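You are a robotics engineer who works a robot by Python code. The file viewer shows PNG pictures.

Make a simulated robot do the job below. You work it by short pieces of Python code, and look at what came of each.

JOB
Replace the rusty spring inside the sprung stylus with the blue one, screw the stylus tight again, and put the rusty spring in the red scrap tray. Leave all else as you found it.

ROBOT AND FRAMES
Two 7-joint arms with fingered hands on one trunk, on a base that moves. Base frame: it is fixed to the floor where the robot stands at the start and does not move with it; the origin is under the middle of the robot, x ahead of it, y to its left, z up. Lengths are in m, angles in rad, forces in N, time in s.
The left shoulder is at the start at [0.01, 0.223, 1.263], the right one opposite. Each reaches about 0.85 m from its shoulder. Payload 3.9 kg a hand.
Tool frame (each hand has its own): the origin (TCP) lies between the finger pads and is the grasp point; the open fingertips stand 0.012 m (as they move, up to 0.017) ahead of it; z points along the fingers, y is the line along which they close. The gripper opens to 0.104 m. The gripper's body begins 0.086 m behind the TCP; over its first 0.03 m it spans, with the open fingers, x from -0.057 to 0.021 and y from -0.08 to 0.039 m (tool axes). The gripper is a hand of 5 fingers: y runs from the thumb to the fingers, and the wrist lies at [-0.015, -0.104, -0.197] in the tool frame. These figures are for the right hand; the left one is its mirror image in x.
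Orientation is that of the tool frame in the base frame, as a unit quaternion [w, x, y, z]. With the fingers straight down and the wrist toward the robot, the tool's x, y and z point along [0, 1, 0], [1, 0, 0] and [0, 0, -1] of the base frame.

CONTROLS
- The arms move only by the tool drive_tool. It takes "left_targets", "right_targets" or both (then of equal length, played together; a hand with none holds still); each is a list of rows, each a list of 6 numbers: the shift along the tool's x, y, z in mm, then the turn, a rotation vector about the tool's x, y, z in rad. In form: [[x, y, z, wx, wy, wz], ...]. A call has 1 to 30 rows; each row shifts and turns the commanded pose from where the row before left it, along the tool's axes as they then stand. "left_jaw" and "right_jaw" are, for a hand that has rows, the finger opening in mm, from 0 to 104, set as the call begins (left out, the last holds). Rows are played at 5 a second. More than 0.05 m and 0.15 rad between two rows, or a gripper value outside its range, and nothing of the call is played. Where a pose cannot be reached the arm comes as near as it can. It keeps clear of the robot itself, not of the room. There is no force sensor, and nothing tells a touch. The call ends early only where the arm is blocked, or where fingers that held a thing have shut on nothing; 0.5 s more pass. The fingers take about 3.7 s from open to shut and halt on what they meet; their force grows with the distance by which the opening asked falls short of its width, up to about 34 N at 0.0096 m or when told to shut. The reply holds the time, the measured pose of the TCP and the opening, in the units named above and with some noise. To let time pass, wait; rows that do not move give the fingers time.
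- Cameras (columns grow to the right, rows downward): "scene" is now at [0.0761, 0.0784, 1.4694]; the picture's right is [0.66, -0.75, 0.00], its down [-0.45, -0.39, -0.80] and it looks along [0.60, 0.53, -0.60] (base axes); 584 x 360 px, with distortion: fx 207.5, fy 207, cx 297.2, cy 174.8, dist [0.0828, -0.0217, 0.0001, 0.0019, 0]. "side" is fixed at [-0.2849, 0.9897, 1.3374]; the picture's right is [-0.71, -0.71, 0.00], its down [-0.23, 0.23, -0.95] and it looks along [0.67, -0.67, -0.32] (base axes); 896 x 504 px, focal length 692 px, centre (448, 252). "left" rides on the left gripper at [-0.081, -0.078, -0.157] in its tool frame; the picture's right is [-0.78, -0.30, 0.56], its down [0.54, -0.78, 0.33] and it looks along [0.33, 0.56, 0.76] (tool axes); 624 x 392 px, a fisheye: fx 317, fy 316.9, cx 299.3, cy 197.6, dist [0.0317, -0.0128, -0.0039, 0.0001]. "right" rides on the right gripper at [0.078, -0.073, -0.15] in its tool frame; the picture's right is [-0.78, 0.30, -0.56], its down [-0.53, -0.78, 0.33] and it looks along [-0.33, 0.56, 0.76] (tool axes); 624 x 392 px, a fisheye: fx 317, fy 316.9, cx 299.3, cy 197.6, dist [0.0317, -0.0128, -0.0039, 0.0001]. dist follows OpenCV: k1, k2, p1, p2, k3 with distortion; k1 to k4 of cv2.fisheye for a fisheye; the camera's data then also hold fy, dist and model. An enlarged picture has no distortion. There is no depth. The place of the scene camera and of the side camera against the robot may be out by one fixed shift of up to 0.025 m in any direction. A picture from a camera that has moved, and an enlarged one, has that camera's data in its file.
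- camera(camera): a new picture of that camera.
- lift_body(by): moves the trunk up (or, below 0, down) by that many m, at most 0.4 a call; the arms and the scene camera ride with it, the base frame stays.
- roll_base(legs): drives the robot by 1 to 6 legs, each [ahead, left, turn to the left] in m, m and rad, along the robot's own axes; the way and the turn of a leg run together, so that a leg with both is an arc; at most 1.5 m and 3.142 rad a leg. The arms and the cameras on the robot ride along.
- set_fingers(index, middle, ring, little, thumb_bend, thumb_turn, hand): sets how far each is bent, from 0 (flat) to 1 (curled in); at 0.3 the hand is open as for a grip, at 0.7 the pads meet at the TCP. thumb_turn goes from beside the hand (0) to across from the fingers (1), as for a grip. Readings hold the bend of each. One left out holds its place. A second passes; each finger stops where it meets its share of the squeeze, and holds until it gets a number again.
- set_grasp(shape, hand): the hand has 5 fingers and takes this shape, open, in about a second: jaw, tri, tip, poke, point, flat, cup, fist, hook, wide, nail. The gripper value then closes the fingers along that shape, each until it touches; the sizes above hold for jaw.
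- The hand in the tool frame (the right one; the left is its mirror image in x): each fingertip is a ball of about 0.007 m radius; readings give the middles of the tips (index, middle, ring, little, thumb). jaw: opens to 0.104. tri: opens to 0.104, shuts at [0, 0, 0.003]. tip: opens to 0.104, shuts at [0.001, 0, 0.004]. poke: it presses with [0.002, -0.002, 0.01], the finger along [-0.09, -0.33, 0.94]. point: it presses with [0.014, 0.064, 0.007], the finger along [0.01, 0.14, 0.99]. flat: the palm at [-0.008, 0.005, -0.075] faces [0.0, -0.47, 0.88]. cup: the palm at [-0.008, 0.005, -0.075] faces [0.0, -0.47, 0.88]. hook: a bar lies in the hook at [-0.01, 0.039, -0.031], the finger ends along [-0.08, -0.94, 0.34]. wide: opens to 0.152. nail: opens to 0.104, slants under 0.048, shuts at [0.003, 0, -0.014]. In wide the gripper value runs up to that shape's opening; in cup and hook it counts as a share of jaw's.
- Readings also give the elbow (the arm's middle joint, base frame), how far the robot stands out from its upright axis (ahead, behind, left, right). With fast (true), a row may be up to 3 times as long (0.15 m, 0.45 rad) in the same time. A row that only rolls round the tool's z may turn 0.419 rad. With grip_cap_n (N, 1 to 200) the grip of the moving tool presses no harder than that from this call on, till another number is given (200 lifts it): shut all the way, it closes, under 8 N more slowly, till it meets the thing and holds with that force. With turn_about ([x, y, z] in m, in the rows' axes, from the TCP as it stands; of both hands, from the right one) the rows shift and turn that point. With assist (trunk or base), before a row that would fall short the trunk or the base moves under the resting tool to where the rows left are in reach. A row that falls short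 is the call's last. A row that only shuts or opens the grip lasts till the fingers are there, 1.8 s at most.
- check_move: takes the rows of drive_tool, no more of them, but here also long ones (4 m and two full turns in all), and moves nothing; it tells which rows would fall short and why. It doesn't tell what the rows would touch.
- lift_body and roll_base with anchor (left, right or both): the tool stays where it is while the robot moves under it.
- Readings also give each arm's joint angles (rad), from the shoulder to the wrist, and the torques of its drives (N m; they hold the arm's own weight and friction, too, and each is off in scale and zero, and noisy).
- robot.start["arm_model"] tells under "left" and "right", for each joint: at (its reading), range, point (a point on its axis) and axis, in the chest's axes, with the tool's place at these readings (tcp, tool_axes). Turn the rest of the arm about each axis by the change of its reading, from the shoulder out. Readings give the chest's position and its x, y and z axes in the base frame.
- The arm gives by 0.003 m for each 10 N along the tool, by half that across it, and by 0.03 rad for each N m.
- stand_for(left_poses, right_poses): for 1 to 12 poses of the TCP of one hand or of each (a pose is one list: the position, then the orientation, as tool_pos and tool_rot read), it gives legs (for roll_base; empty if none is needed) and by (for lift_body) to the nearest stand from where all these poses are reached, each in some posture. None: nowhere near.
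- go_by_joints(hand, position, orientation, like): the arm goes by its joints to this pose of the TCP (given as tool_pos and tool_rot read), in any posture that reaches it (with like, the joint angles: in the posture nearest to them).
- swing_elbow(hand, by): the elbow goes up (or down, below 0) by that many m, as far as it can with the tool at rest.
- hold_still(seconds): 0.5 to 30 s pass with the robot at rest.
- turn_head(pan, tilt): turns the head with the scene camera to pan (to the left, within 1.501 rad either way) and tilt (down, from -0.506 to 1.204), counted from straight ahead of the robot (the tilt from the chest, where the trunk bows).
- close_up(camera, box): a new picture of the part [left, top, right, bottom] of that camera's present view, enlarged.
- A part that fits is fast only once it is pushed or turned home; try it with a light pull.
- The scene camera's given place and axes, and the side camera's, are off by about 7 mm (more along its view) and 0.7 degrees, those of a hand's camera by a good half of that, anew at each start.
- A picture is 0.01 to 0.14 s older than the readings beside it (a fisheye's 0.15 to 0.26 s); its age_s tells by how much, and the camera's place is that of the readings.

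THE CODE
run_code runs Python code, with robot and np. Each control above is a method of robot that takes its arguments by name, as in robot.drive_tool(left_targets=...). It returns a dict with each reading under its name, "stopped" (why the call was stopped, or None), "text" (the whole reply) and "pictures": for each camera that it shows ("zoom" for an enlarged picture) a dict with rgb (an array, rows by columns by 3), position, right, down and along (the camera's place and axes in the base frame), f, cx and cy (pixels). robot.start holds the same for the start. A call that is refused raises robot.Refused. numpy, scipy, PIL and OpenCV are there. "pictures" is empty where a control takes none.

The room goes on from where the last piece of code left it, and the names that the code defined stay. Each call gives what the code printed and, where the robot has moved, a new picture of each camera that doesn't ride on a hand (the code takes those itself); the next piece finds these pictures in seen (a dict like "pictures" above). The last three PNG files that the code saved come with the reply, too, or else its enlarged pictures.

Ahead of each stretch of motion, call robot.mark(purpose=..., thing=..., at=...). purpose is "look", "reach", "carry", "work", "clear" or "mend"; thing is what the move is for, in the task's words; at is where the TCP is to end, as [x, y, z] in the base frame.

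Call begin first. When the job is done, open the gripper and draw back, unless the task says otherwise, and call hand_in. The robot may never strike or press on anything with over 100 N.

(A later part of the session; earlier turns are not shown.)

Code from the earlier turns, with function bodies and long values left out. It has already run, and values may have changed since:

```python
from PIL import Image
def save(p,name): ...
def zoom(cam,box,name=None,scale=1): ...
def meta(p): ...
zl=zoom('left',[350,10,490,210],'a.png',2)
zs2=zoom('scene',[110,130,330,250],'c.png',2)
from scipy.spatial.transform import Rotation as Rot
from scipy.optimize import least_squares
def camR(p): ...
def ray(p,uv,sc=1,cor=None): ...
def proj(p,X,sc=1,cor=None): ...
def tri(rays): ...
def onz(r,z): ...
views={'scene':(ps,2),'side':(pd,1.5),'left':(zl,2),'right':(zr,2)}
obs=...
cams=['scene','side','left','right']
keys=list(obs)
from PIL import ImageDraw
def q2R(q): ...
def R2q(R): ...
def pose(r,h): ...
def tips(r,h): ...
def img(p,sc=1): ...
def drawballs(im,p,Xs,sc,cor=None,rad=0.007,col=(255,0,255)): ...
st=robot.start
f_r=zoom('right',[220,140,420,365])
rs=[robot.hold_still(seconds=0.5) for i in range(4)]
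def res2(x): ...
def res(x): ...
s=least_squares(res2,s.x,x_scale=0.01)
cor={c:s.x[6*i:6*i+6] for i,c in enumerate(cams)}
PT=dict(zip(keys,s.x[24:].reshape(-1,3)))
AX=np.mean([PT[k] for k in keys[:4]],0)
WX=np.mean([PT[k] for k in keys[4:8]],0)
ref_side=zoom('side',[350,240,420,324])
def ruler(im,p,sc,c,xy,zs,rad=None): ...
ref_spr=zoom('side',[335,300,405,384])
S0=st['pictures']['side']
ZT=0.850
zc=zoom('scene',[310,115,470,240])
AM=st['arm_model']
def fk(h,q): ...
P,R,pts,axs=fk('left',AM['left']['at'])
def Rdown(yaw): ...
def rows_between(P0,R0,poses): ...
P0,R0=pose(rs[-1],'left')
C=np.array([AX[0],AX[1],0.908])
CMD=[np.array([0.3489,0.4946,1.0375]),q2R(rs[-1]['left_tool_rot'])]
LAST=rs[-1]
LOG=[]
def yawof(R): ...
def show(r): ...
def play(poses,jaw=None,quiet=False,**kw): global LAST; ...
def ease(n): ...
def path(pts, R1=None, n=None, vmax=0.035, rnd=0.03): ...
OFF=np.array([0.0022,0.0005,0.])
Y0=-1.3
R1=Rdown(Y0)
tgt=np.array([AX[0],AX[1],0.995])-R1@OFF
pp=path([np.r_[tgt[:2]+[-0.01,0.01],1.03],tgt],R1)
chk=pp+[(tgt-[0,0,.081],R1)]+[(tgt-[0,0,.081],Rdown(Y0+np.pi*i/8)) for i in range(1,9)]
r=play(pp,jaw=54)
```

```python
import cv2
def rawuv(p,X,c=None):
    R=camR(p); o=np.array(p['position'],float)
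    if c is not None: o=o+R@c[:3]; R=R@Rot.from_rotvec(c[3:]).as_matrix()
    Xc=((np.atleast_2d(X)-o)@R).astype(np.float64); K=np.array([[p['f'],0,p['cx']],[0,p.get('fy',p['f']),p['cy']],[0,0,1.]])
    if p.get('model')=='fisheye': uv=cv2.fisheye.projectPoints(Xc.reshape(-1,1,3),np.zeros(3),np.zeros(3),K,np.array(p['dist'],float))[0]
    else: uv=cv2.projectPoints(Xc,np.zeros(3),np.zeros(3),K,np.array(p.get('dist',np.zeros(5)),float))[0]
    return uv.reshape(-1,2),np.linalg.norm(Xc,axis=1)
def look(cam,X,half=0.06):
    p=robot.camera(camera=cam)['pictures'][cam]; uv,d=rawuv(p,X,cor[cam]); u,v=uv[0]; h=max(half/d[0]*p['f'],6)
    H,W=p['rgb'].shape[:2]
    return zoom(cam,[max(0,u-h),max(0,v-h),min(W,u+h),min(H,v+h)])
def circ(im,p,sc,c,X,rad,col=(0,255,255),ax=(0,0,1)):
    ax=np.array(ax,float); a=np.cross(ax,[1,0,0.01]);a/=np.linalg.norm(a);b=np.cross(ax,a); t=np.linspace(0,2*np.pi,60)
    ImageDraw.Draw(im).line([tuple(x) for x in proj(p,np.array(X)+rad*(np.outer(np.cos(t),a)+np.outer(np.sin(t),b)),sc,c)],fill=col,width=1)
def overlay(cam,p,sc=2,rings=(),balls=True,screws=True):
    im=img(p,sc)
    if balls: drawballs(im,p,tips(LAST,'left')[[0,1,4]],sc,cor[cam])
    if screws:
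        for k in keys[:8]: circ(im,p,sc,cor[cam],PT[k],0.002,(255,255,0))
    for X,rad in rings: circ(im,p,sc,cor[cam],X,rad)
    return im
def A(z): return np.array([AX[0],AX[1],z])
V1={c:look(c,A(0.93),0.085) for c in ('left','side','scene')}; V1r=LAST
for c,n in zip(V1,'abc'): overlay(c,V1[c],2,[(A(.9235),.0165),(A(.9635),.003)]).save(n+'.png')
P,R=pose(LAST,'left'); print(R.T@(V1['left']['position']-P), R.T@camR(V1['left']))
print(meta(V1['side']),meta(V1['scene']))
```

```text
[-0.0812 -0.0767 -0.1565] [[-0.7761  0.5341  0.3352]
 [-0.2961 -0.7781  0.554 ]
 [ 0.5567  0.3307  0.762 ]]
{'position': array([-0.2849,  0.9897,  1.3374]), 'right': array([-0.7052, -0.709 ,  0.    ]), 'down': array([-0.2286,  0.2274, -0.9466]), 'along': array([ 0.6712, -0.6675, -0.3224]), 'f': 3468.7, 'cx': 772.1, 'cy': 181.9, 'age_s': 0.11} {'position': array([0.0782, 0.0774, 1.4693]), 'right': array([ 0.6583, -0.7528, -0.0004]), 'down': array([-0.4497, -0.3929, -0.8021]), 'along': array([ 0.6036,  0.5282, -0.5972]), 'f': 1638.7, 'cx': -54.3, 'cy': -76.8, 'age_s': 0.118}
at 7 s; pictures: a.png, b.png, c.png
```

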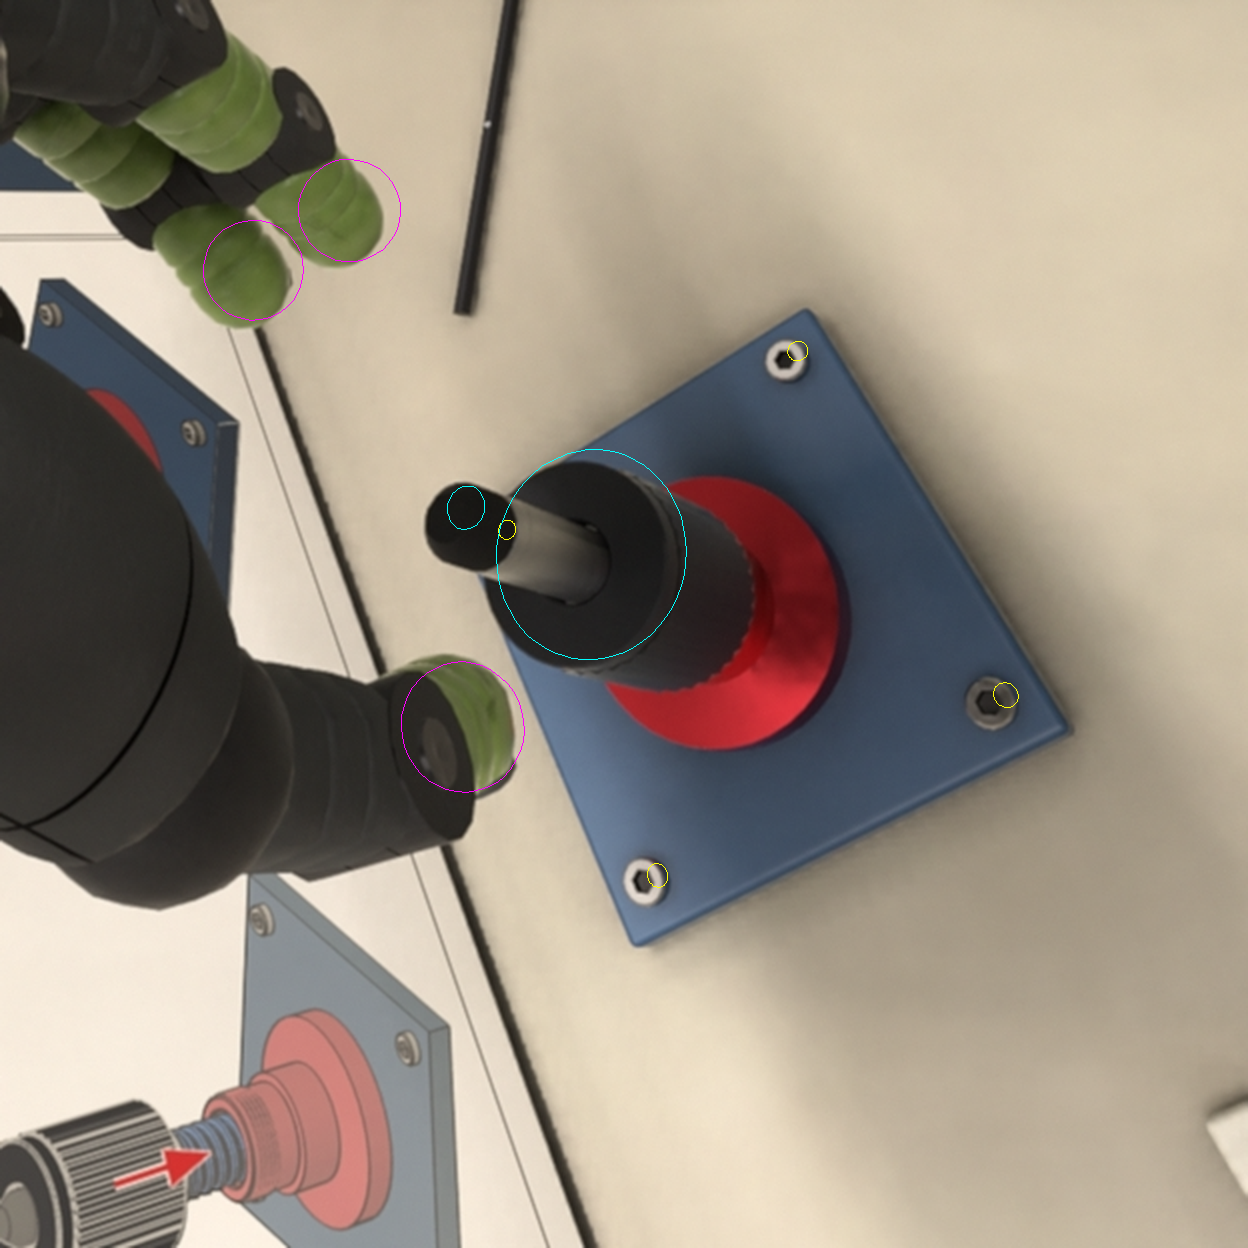

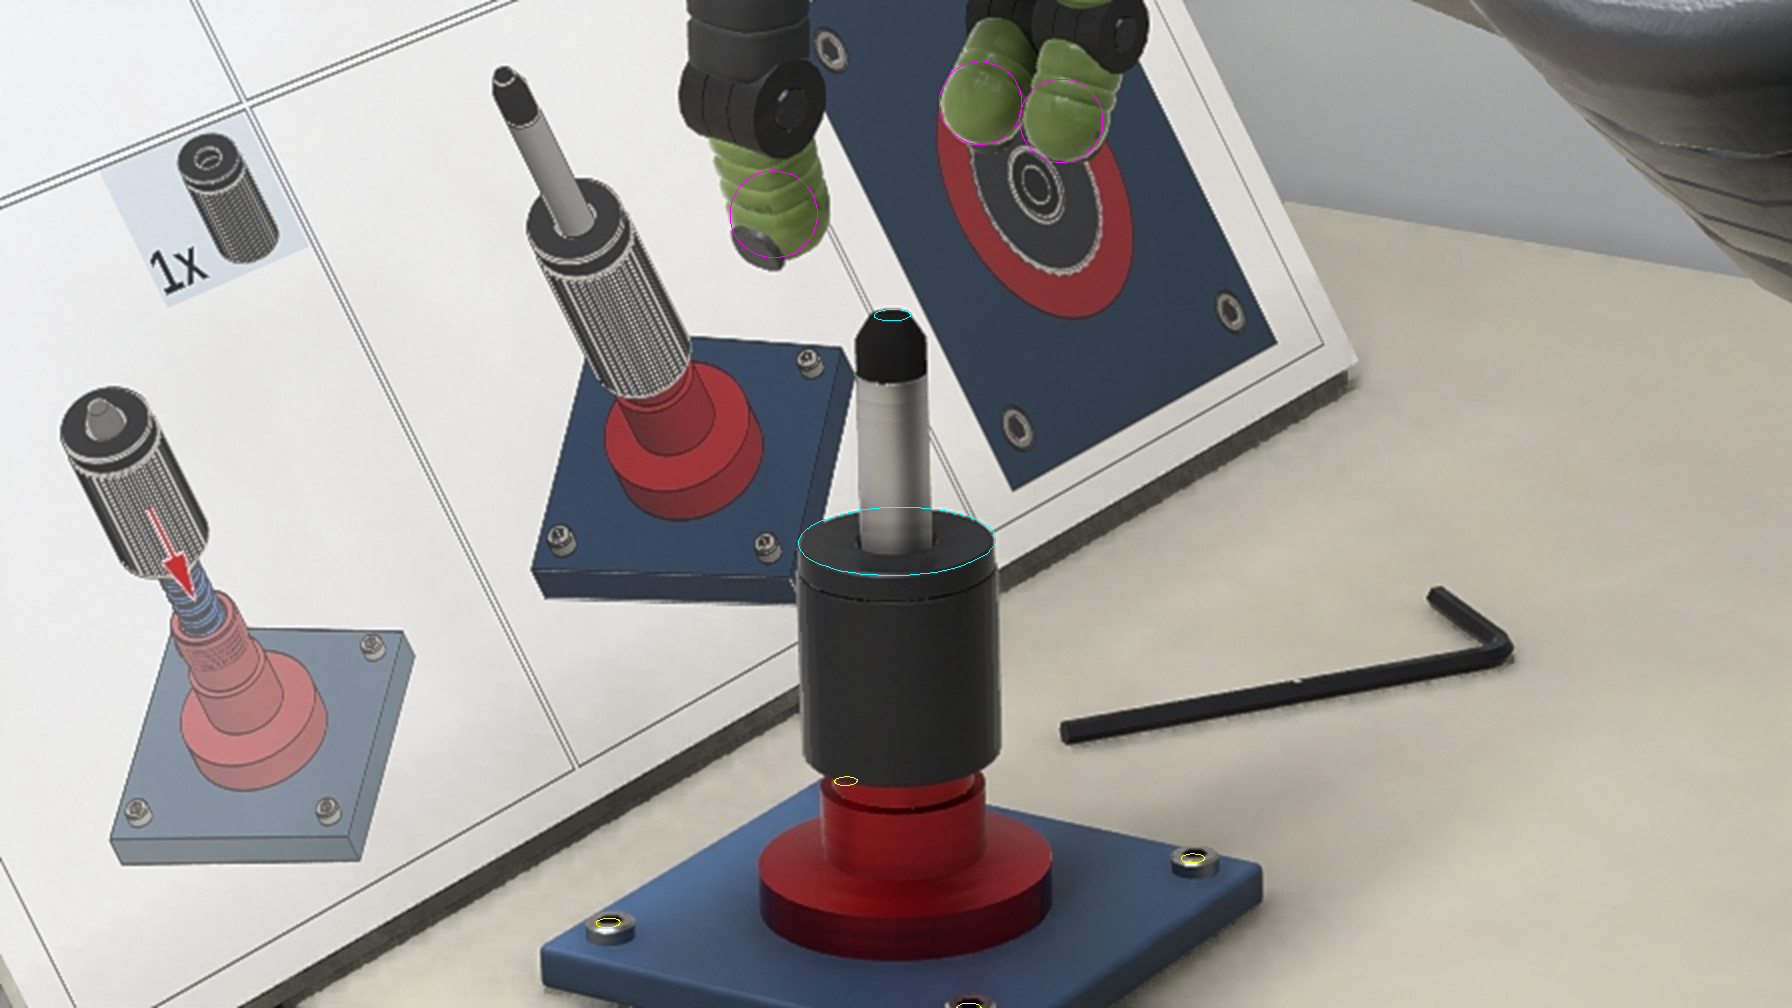

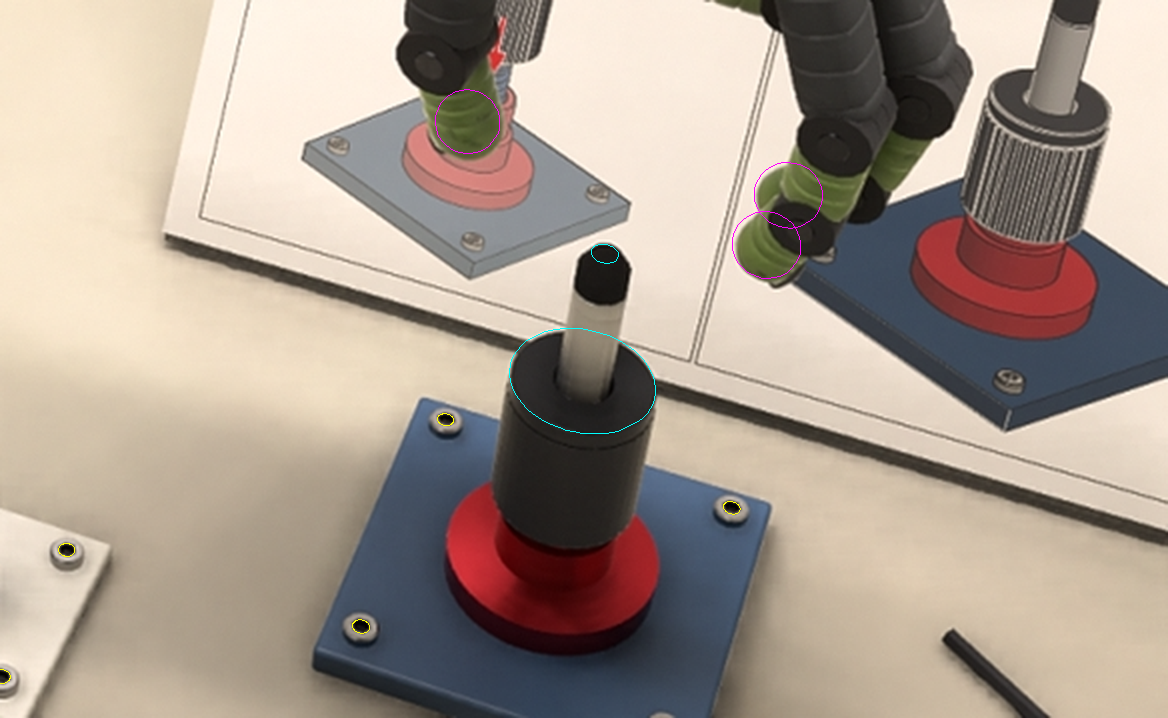

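```python
OFF=np.array([-0.0003,0.0005,0.])
P,R=pose(LAST,'left'); e=P-CMD[0]
tgt=A(0.911)-R1@OFF-e
robot.mark(purpose='reach',thing='cap of the sprung stylus',at=[float(v) for v in tgt])
r=play(path([tgt],vmax=0.02),jaw=46)
V2={c:look(c,A(0.90),0.07) for c in ('left','side','scene')}; V2r=LAST
P,R=pose(LAST,'left'); print(R.T@(V2['left']['position']-P), 'axis in tool',R.T@(A(P[2])-P))
for c,n in zip(V2,'abc'): overlay(c,V2[c],2,[(A(.9235),.0165),(A(.9635),.003)]).save(n+'.png')
```

```text
t 8.6 stop None P [0.558  0.3067 0.9103] yaw -1.300 err mm [ 0.6 -1.4 -1.5] rot err [-0.001  0.006 -0.   ] w 0.0452
   q [0.88, 0.538, -0.426, 0.897, 1.292, -1.52, -1.326] tau [15.63, 5.44, 3.74, 4.54, 0.69, 0.27, -0.08] tips [[-0.008, 0.0298, 0.0037], [0.0087, 0.0304, 0.0034], [-0.0008, -0.0315, 0.0029]]
[-0.081  -0.0759 -0.156 ] axis in tool [-0.0002  0.0002  0.    ]
at 9 s; pictures: scene, side, a.png, b.png, c.png
```

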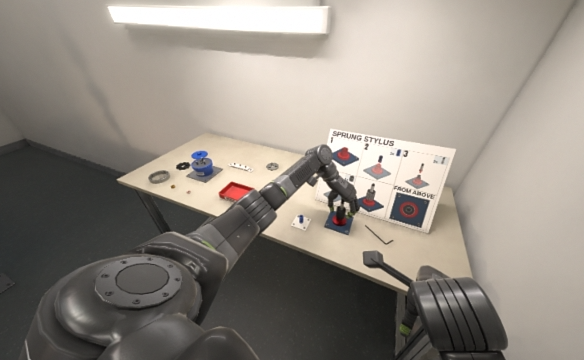

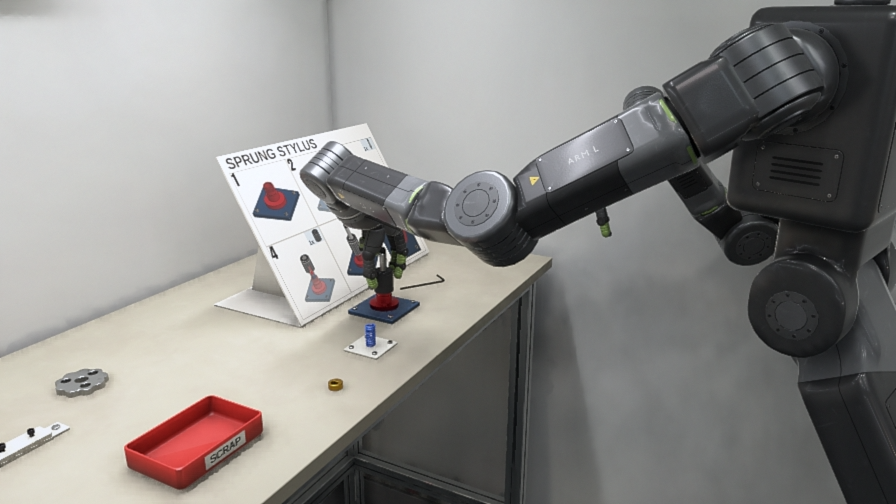

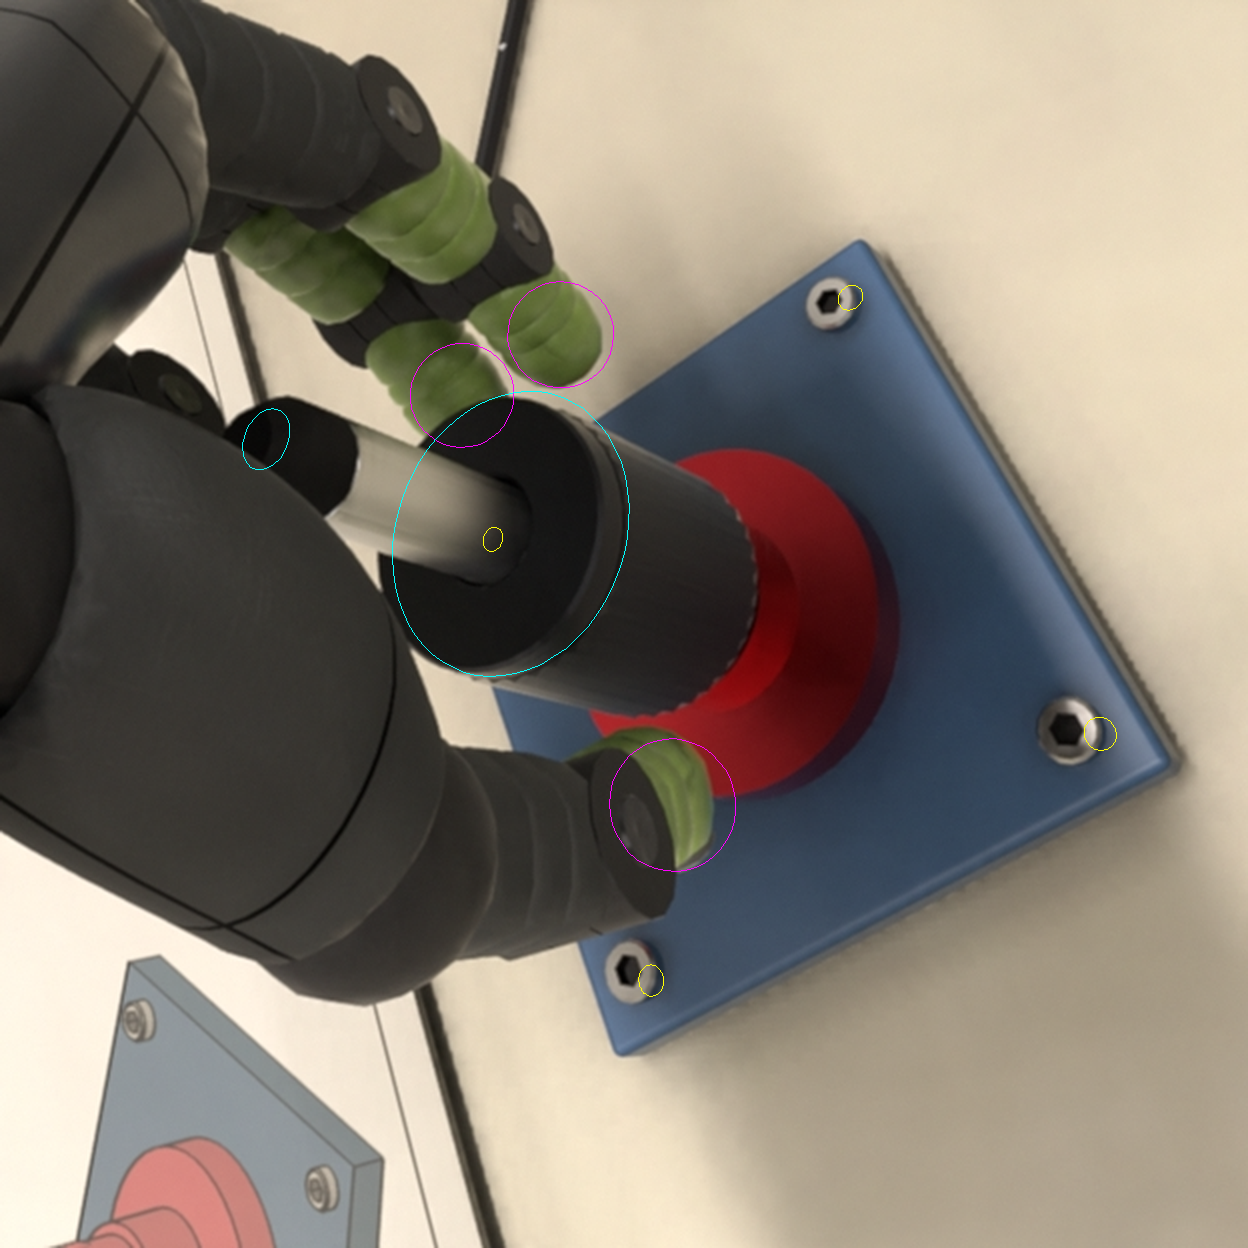

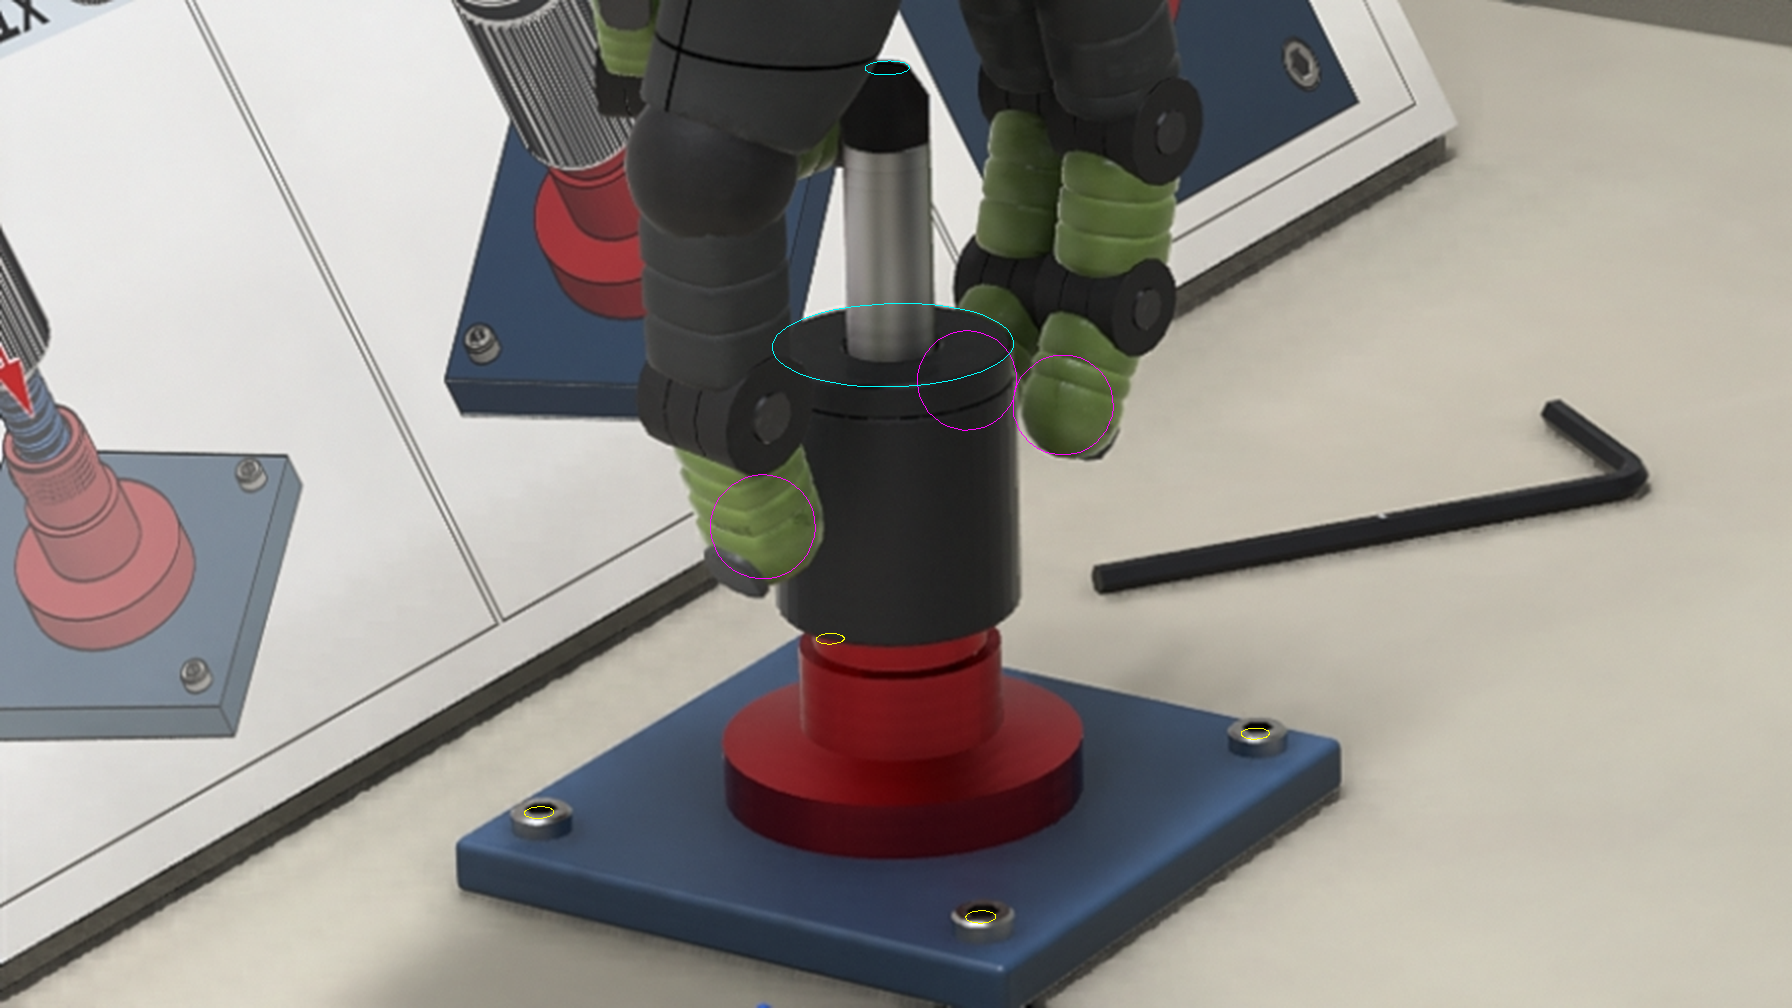

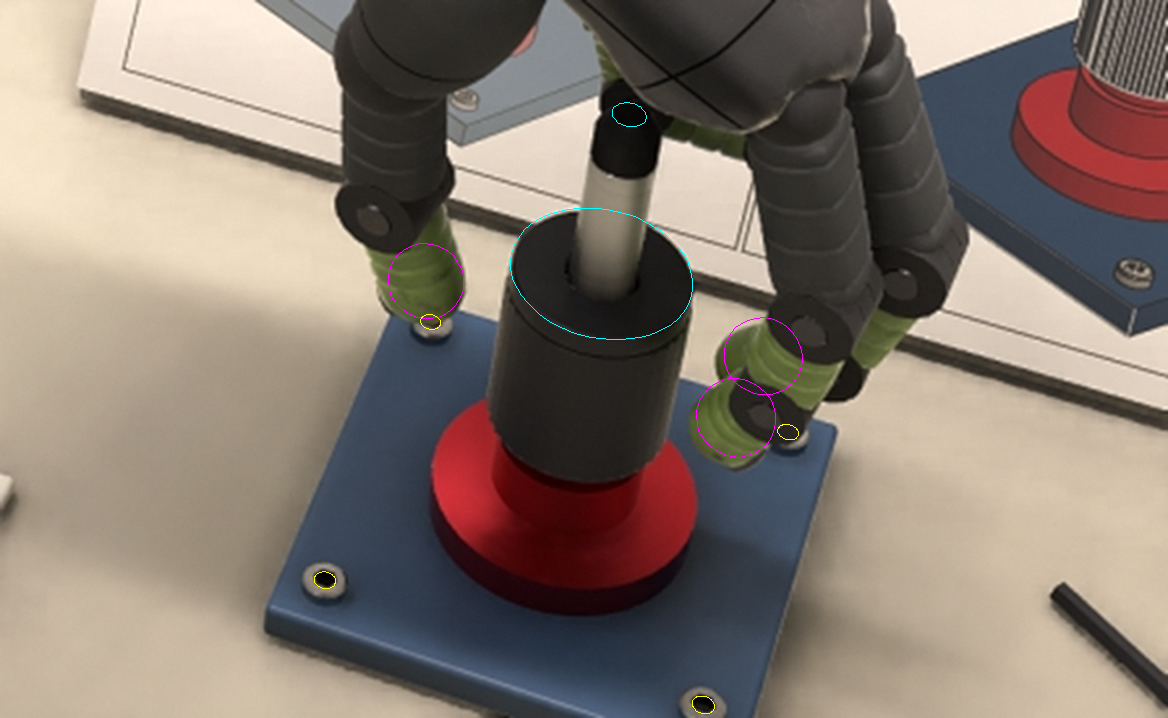

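```python
def centre3(r):
    T=np.array(r['left_fingertips'])[[0,1,4]]; Am=2*(T[1:,:2]-T[0,:2]); b=(T[1:,:2]**2).sum(1)-(T[0,:2]**2).sum(); c=np.linalg.solve(Am,b)
    P,R=pose(r,'left'); return c,np.linalg.norm(T[0,:2]-c),P+R@np.r_[c,T[:,2].mean()]
def mark(purpose,thing,at): robot.mark(purpose=purpose,thing=thing,at=[float(v) for v in at])
def grip(jaw,**kw): return play([(CMD[0],CMD[1])],jaw=jaw,**kw)
SB=[350,240,420,324]
ref_stack=np.mean([zoom('side',SB)['rgb'].astype(float) for i in range(4)],0)
mark('work','cap of the sprung stylus',CMD[0])
r=grip(23); print(centre3(r))
g0=look('left',A(0.90),0.04); img(g0,1.5).save('a.png')
```

```text
t 10.0 stop None P [0.5581 0.3064 0.9108] yaw -1.302 err mm [ 0.7 -1.7 -1. ] rot err [-0.001  0.006 -0.002] w 0.0248
   q [0.88, 0.538, -0.426, 0.895, 1.292, -1.52, -1.328] tau [17.18, 6.34, 4.11, 4.16, 0.43, 0.52, -0.12] tips [[-0.0084, 0.0193, 0.0049], [0.0087, 0.0203, 0.0048], [-0.0009, -0.0206, 0.0025]]
(array([0.0013, 0.0005]), np.float64(0.021177373175866404), array([0.5594, 0.3063, 0.9067]))
at 10 s; pictures: scene, side, a.png
```

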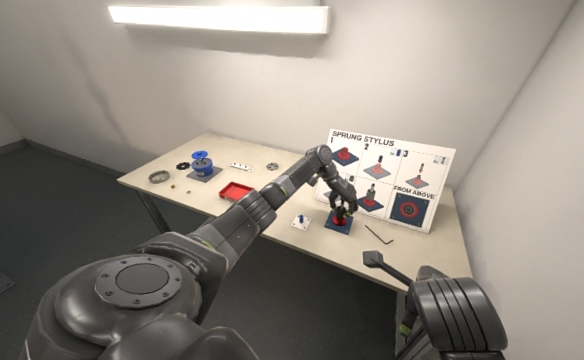

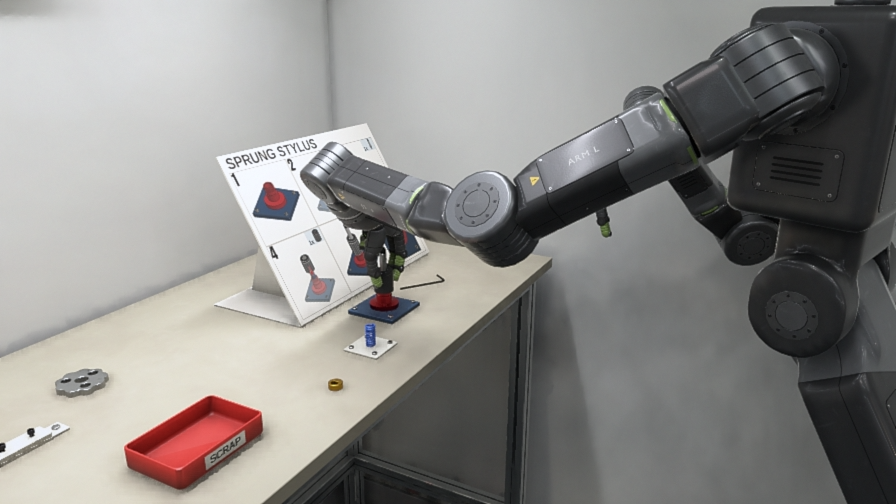

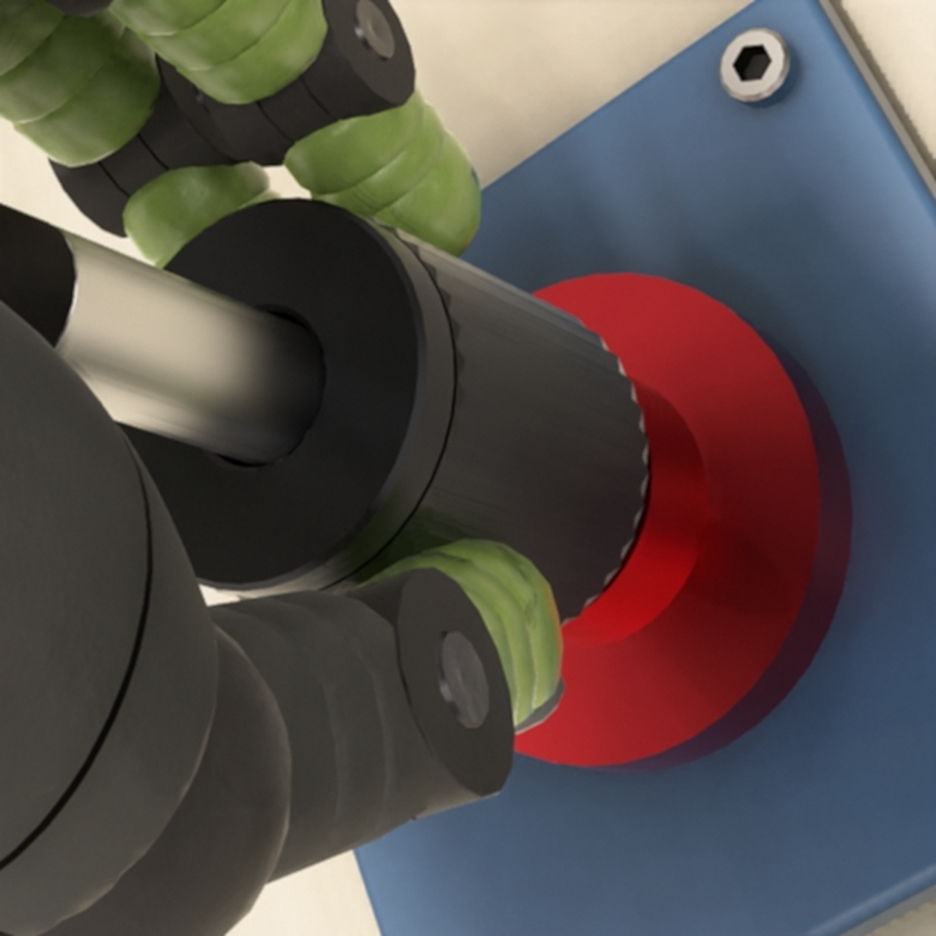

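```python
def trap(n,k=2):
    w=np.minimum(1,np.minimum(np.arange(1,n+1),np.arange(n,0,-1))/(k+1)); return np.cumsum(w)/w.sum()
def turn(y1,P1=None,step=0.145,k=2):
    y0=yawof(CMD[1]); P0=CMD[0]; P1=P0 if P1 is None else np.array(P1)
    n=int(np.ceil(abs(y1-y0)/step))+k
    return [(P0+(P1-P0)*s,Rdown(y0+(y1-y0)*s)) for s in trap(n,k)]
def sidecrop(name=None):
    p=zoom('side',SB); a=np.hstack([ref_stack.astype(np.uint8)[:,300:600],p['rgb'][:,300:600]])
    if name: Image.fromarray(a).resize((1200,1008),Image.LANCZOS).save(name)
    return p
mark('work','cap of the sprung stylus (unscrew)',CMD[0])
r=play(turn(0.27,CMD[0]+[0,-0.0007,0.0005]),jaw=20); print(centre3(r))
p=sidecrop('b.png')
V3={c:look(c,A(0.90),0.07) for c in ('left','side','scene')}; V3r=LAST
overlay('left',V3['left'],2).save('a.png')
P,R=pose(LAST,'left'); print(R.T@(V3['left']['position']-P))
```

```text
t 13.1 stop None P [0.559  0.3046 0.9095] yaw 0.271 err mm [ 1.6 -2.8 -2.8] rot err [ 0.002 -0.007  0.001] w 0.0258
   q [0.518, 0.471, -0.312, 1.585, 0.258, -1.381, 0.543] tau [13.9, 6.24, 4.22, 4.99, -0.7, 0.35, -0.23] tips [[-0.0084, 0.0193, 0.0049], [0.0087, 0.0203, 0.0048], [-0.0009, -0.0206, 0.0025]]
(array([0.0013, 0.0005]), np.float64(0.021177373175866404), array([0.5591, 0.306 , 0.9054]))
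[-0.0816 -0.0776 -0.1579]
at 13 s; pictures: scene, side, b.png, a.png
```

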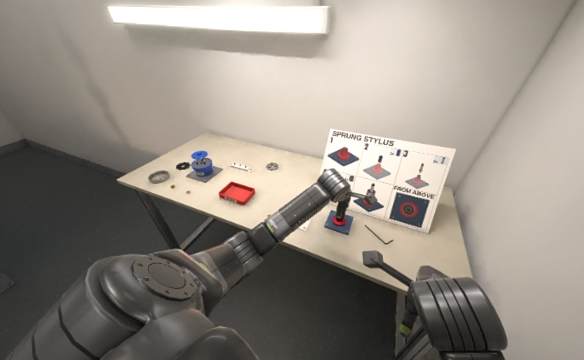

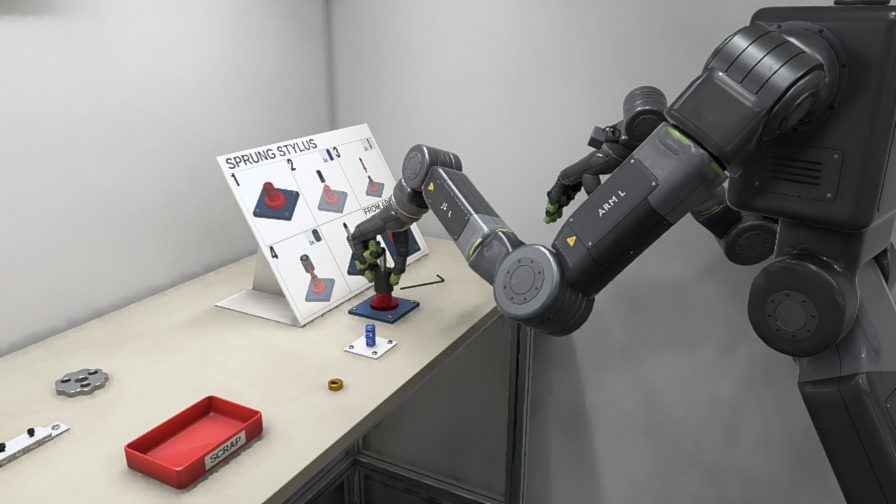

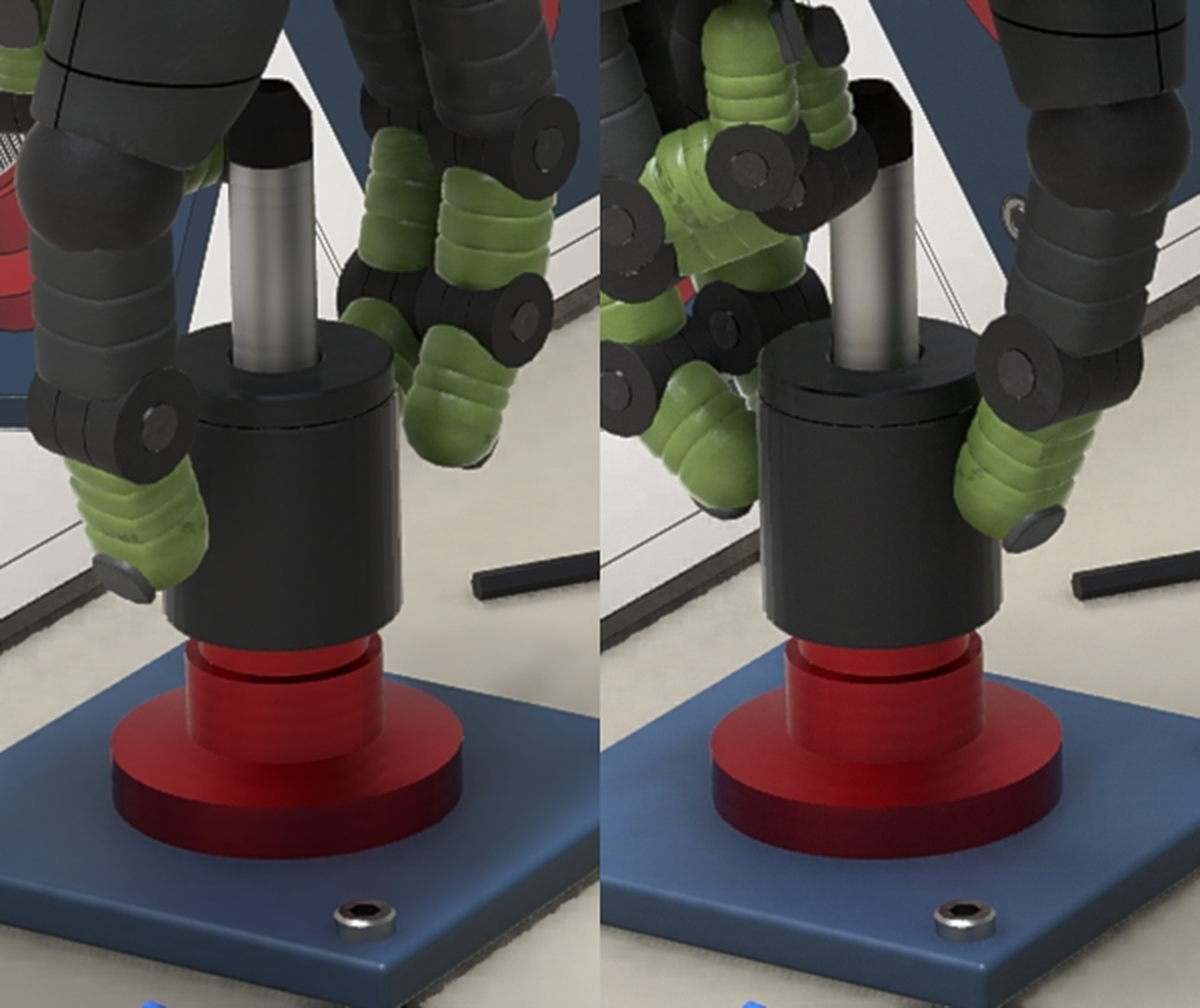

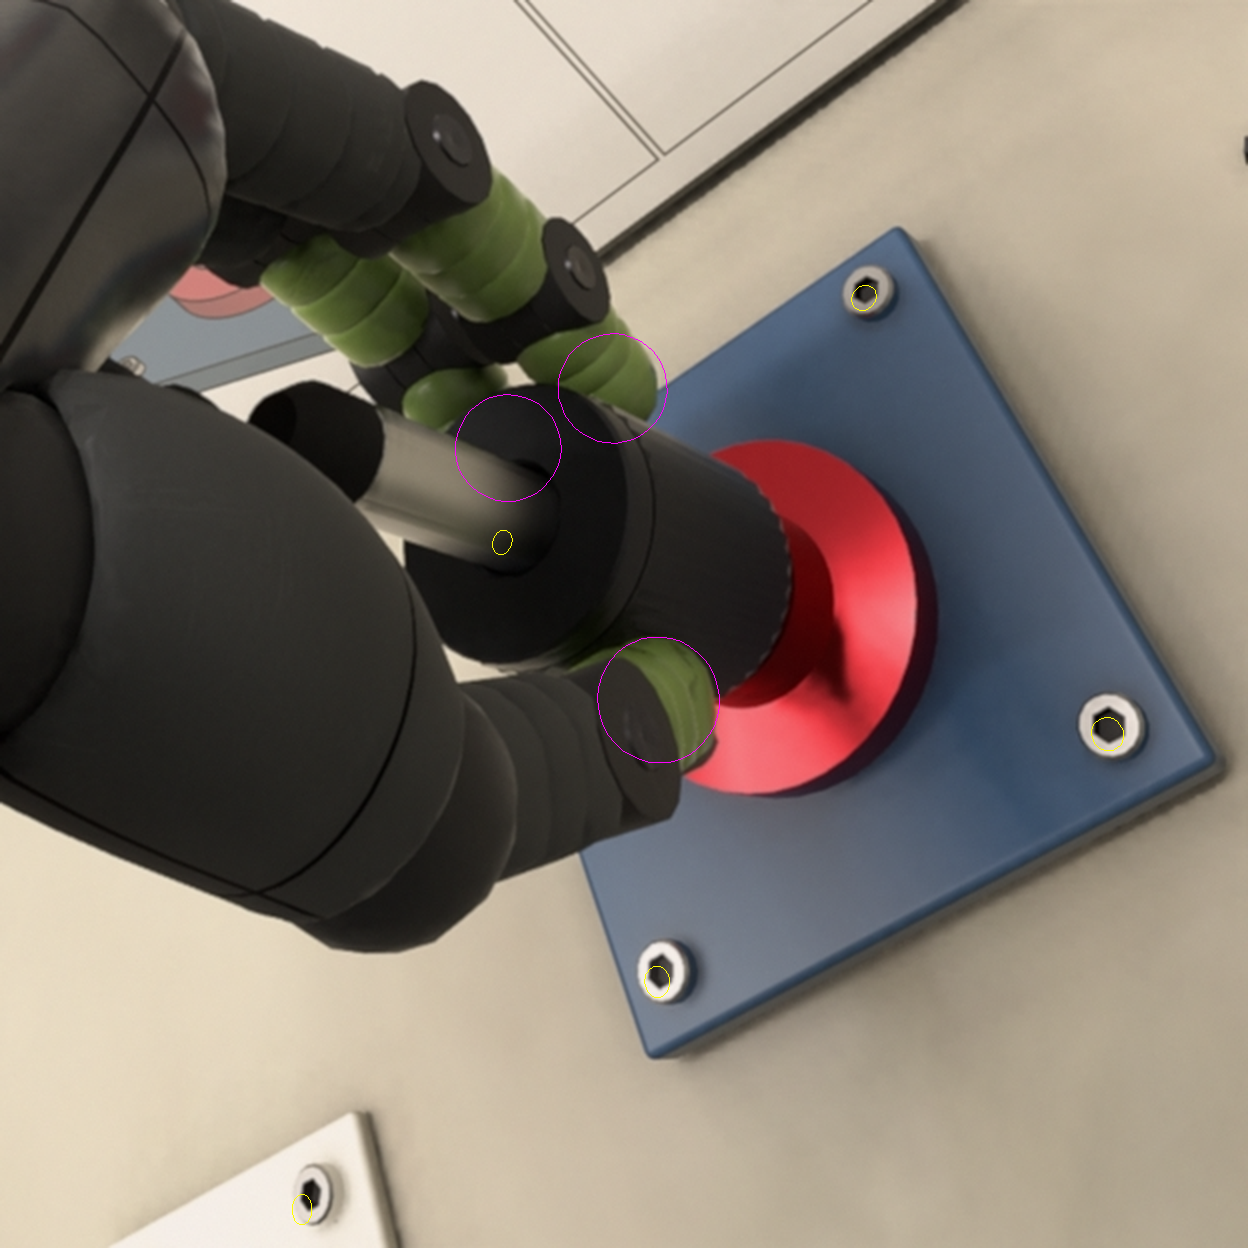

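```python
def stack(n=4): return np.mean([zoom('side',SB)['rgb'].astype(float) for i in range(n)],0)
def capedge(a,cols=(432,452),rows=(270,336)):
    pr=a[rows[0]:rows[1],cols[0]:cols[1]].mean(1); g=pr[:,0]-pr[:,1]; return pr,g
s1=stack()
for a in (ref_stack,s1):
    pr,g=capedge(a,rows=(316,334)); print(np.round(pr[:,0],0)); print(np.round(a[34:44,428:440].mean((1,2)),0)); print(np.round(a[208:220,430:450].mean((1,2)),0))
def caph(a):
    pr,g=capedge(a); hi=g[-7:-2].mean(); return np.clip(g/hi,0,1).sum()*0.283/0.93
H0=caph(ref_stack); print(H0,caph(s1)-H0)
img(look('left',A(0.90),0.04),1.5).save('a.png')
```

```text
[ 39.  39.  39.  39.  39.  39.  39.  40.  45.  70. 103. 115. 119. 120. 120. 120. 120. 119.]
[154. 160. 170. 183. 188.  90.  11.  13.  13.  12.]
[36. 36. 36. 36. 36. 24. 27. 42. 40. 36. 36. 36.]
[ 41.  40.  40.  40.  40.  40.  41.  47.  75. 110. 121. 123. 124. 124. 124. 124. 124. 123.]
[225. 225. 226. 232. 234. 115.  15.   9.  12.  11.]
[39. 39. 40. 40. 30. 29. 43. 42. 38. 38. 39. 39.]
3.202514053883095 0.3256360093919013
at 13 s; pictures: a.png
```

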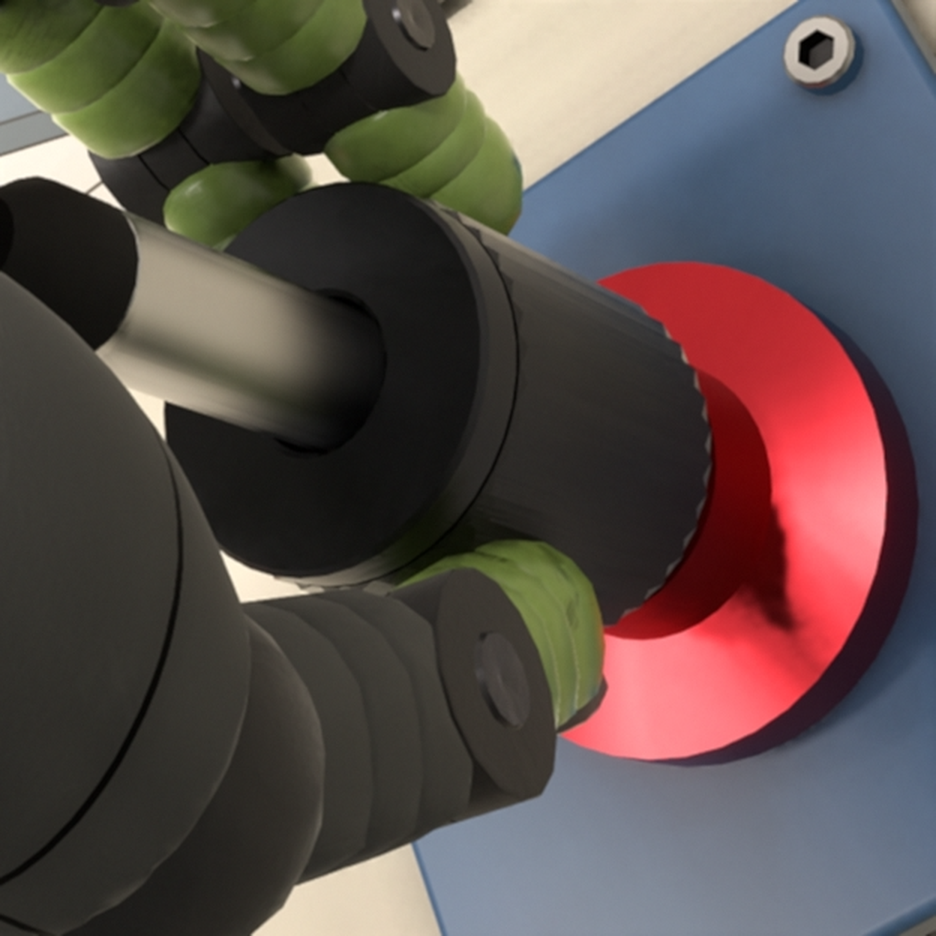

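```python
P0_,R0_=pose(st,'left')
Rc0=camR(zl)@Rot.from_rotvec(cor['left'][3:]).as_matrix(); oc0=zl['position']+camR(zl)@cor['left'][:3]
TCP_in_cam=Rc0.T@(P0_-oc0)
def screw_uv(p,uv0,rad):
    # darkest blob (hex socket) near uv0, in unscaled pixels
    g=p['rgb'].astype(np.float32).mean(2)
    dog=cv2.GaussianBlur(g,(0,0),rad*0.6)-cv2.GaussianBlur(g,(0,0),rad*1.3)
    u,v=np.round(uv0).astype(int); w=int(rad*3.2); H,W=g.shape
    if u<rad*2 or v<rad*2 or u>W-rad*2 or v>H-rad*2: return None
    y0,x0=max(0,v-w),max(0,u-w); sub=dog[y0:v+w+1,x0:u+w+1]; j,i=np.unravel_index(sub.argmin(),sub.shape); c=np.array([x0+i,y0+j],float)
    yy,xx=np.mgrid[:H,:W]
    for it in range(3):
        m=(xx-c[0])**2+(yy-c[1])**2<(rad*1.5)**2; lo,hi=np.percentile(g[m],[10,85]); wt=np.clip(((hi+lo)/2+0.15*(hi-lo)-g)/(0.3*(hi-lo)+1e-6),0,1)*m
        c=np.array([(wt*xx).sum(),(wt*yy).sum()])/wt.sum()
    return c,hi-lo
def locate(p,names,cam='left',sr=0.006,verbose=True):
    ob=[]
    for k in names:
        uv=proj(p,PT[k],1,cor[cam]); rad=0.002*p['f']/np.dot(PT[k]-p['position'],p['along']); o=screw_uv(p,uv,rad)
        if o is not None: ob.append((k,o[0]))
    def f(x): return np.r_[np.concatenate([(proj(p,PT[k],1,cor[cam]+x)-uv)/0.6 for k,uv in ob]),x[:3]/0.004,x[3:]/sr]
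    so=least_squares(f,np.zeros(6),x_scale=0.01); c=cor[cam]+so.x
    Rc=camR(p)@Rot.from_rotvec(c[3:]).as_matrix(); oc=p['position']+camR(p)@c[:3]
    if verbose: print('locate',[k for k,_ in ob],'cost %.1f'%so.cost,so.x,'TCP',oc+Rc@TCP_in_cam)
    return c,oc+Rc@TCP_in_cam
def camtcp(p):
    c=cor['left']; return p['position']+camR(p)@c[:3]+camR(p)@Rot.from_rotvec(c[3:]).as_matrix()@TCP_in_cam
for V,rr,n in ((V1,V1r,['B1','B2','B3']),(V2,V2r,['B1','B2','B3']),(V3,V3r,['B1','B2','B4','W4'])):
    locate(V['left'],n); print('   reading',rr['left_tool_pos'],'by cam pose',camtcp(V['left']))
overlay('side',V3['side'],2).save('a.png');overlay('scene',V3['scene'],2).save('b.png')
```

```text
locate ['B1', 'B2', 'B3'] cost 0.5 [ 0.0017 -0.0011 -0.0013  0.0014  0.0015 -0.0023] TCP [0.556  0.3046 0.9939]
   reading [0.5562, 0.3052, 0.9942] by cam pose [0.5588 0.3051 0.9936]
locate ['B1', 'B2', 'B3'] cost 1.4 [ 0.0029 -0.0006 -0.0046 -0.0006 -0.001  -0.0038] TCP [0.5564 0.3074 0.9116]
   reading [0.558, 0.3067, 0.9103] by cam pose [0.561  0.3056 0.9094]
locate ['B1', 'B2', 'B4', 'W4'] cost 2.0 [ 0.0008 -0.0008 -0.0008 -0.0076 -0.0048  0.0027] TCP [0.5574 0.3061 0.911 ]
   reading [0.559, 0.3046, 0.9095] by cam pose [0.5585 0.3062 0.9103]
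at 13 s; pictures: a.png, b.png
```

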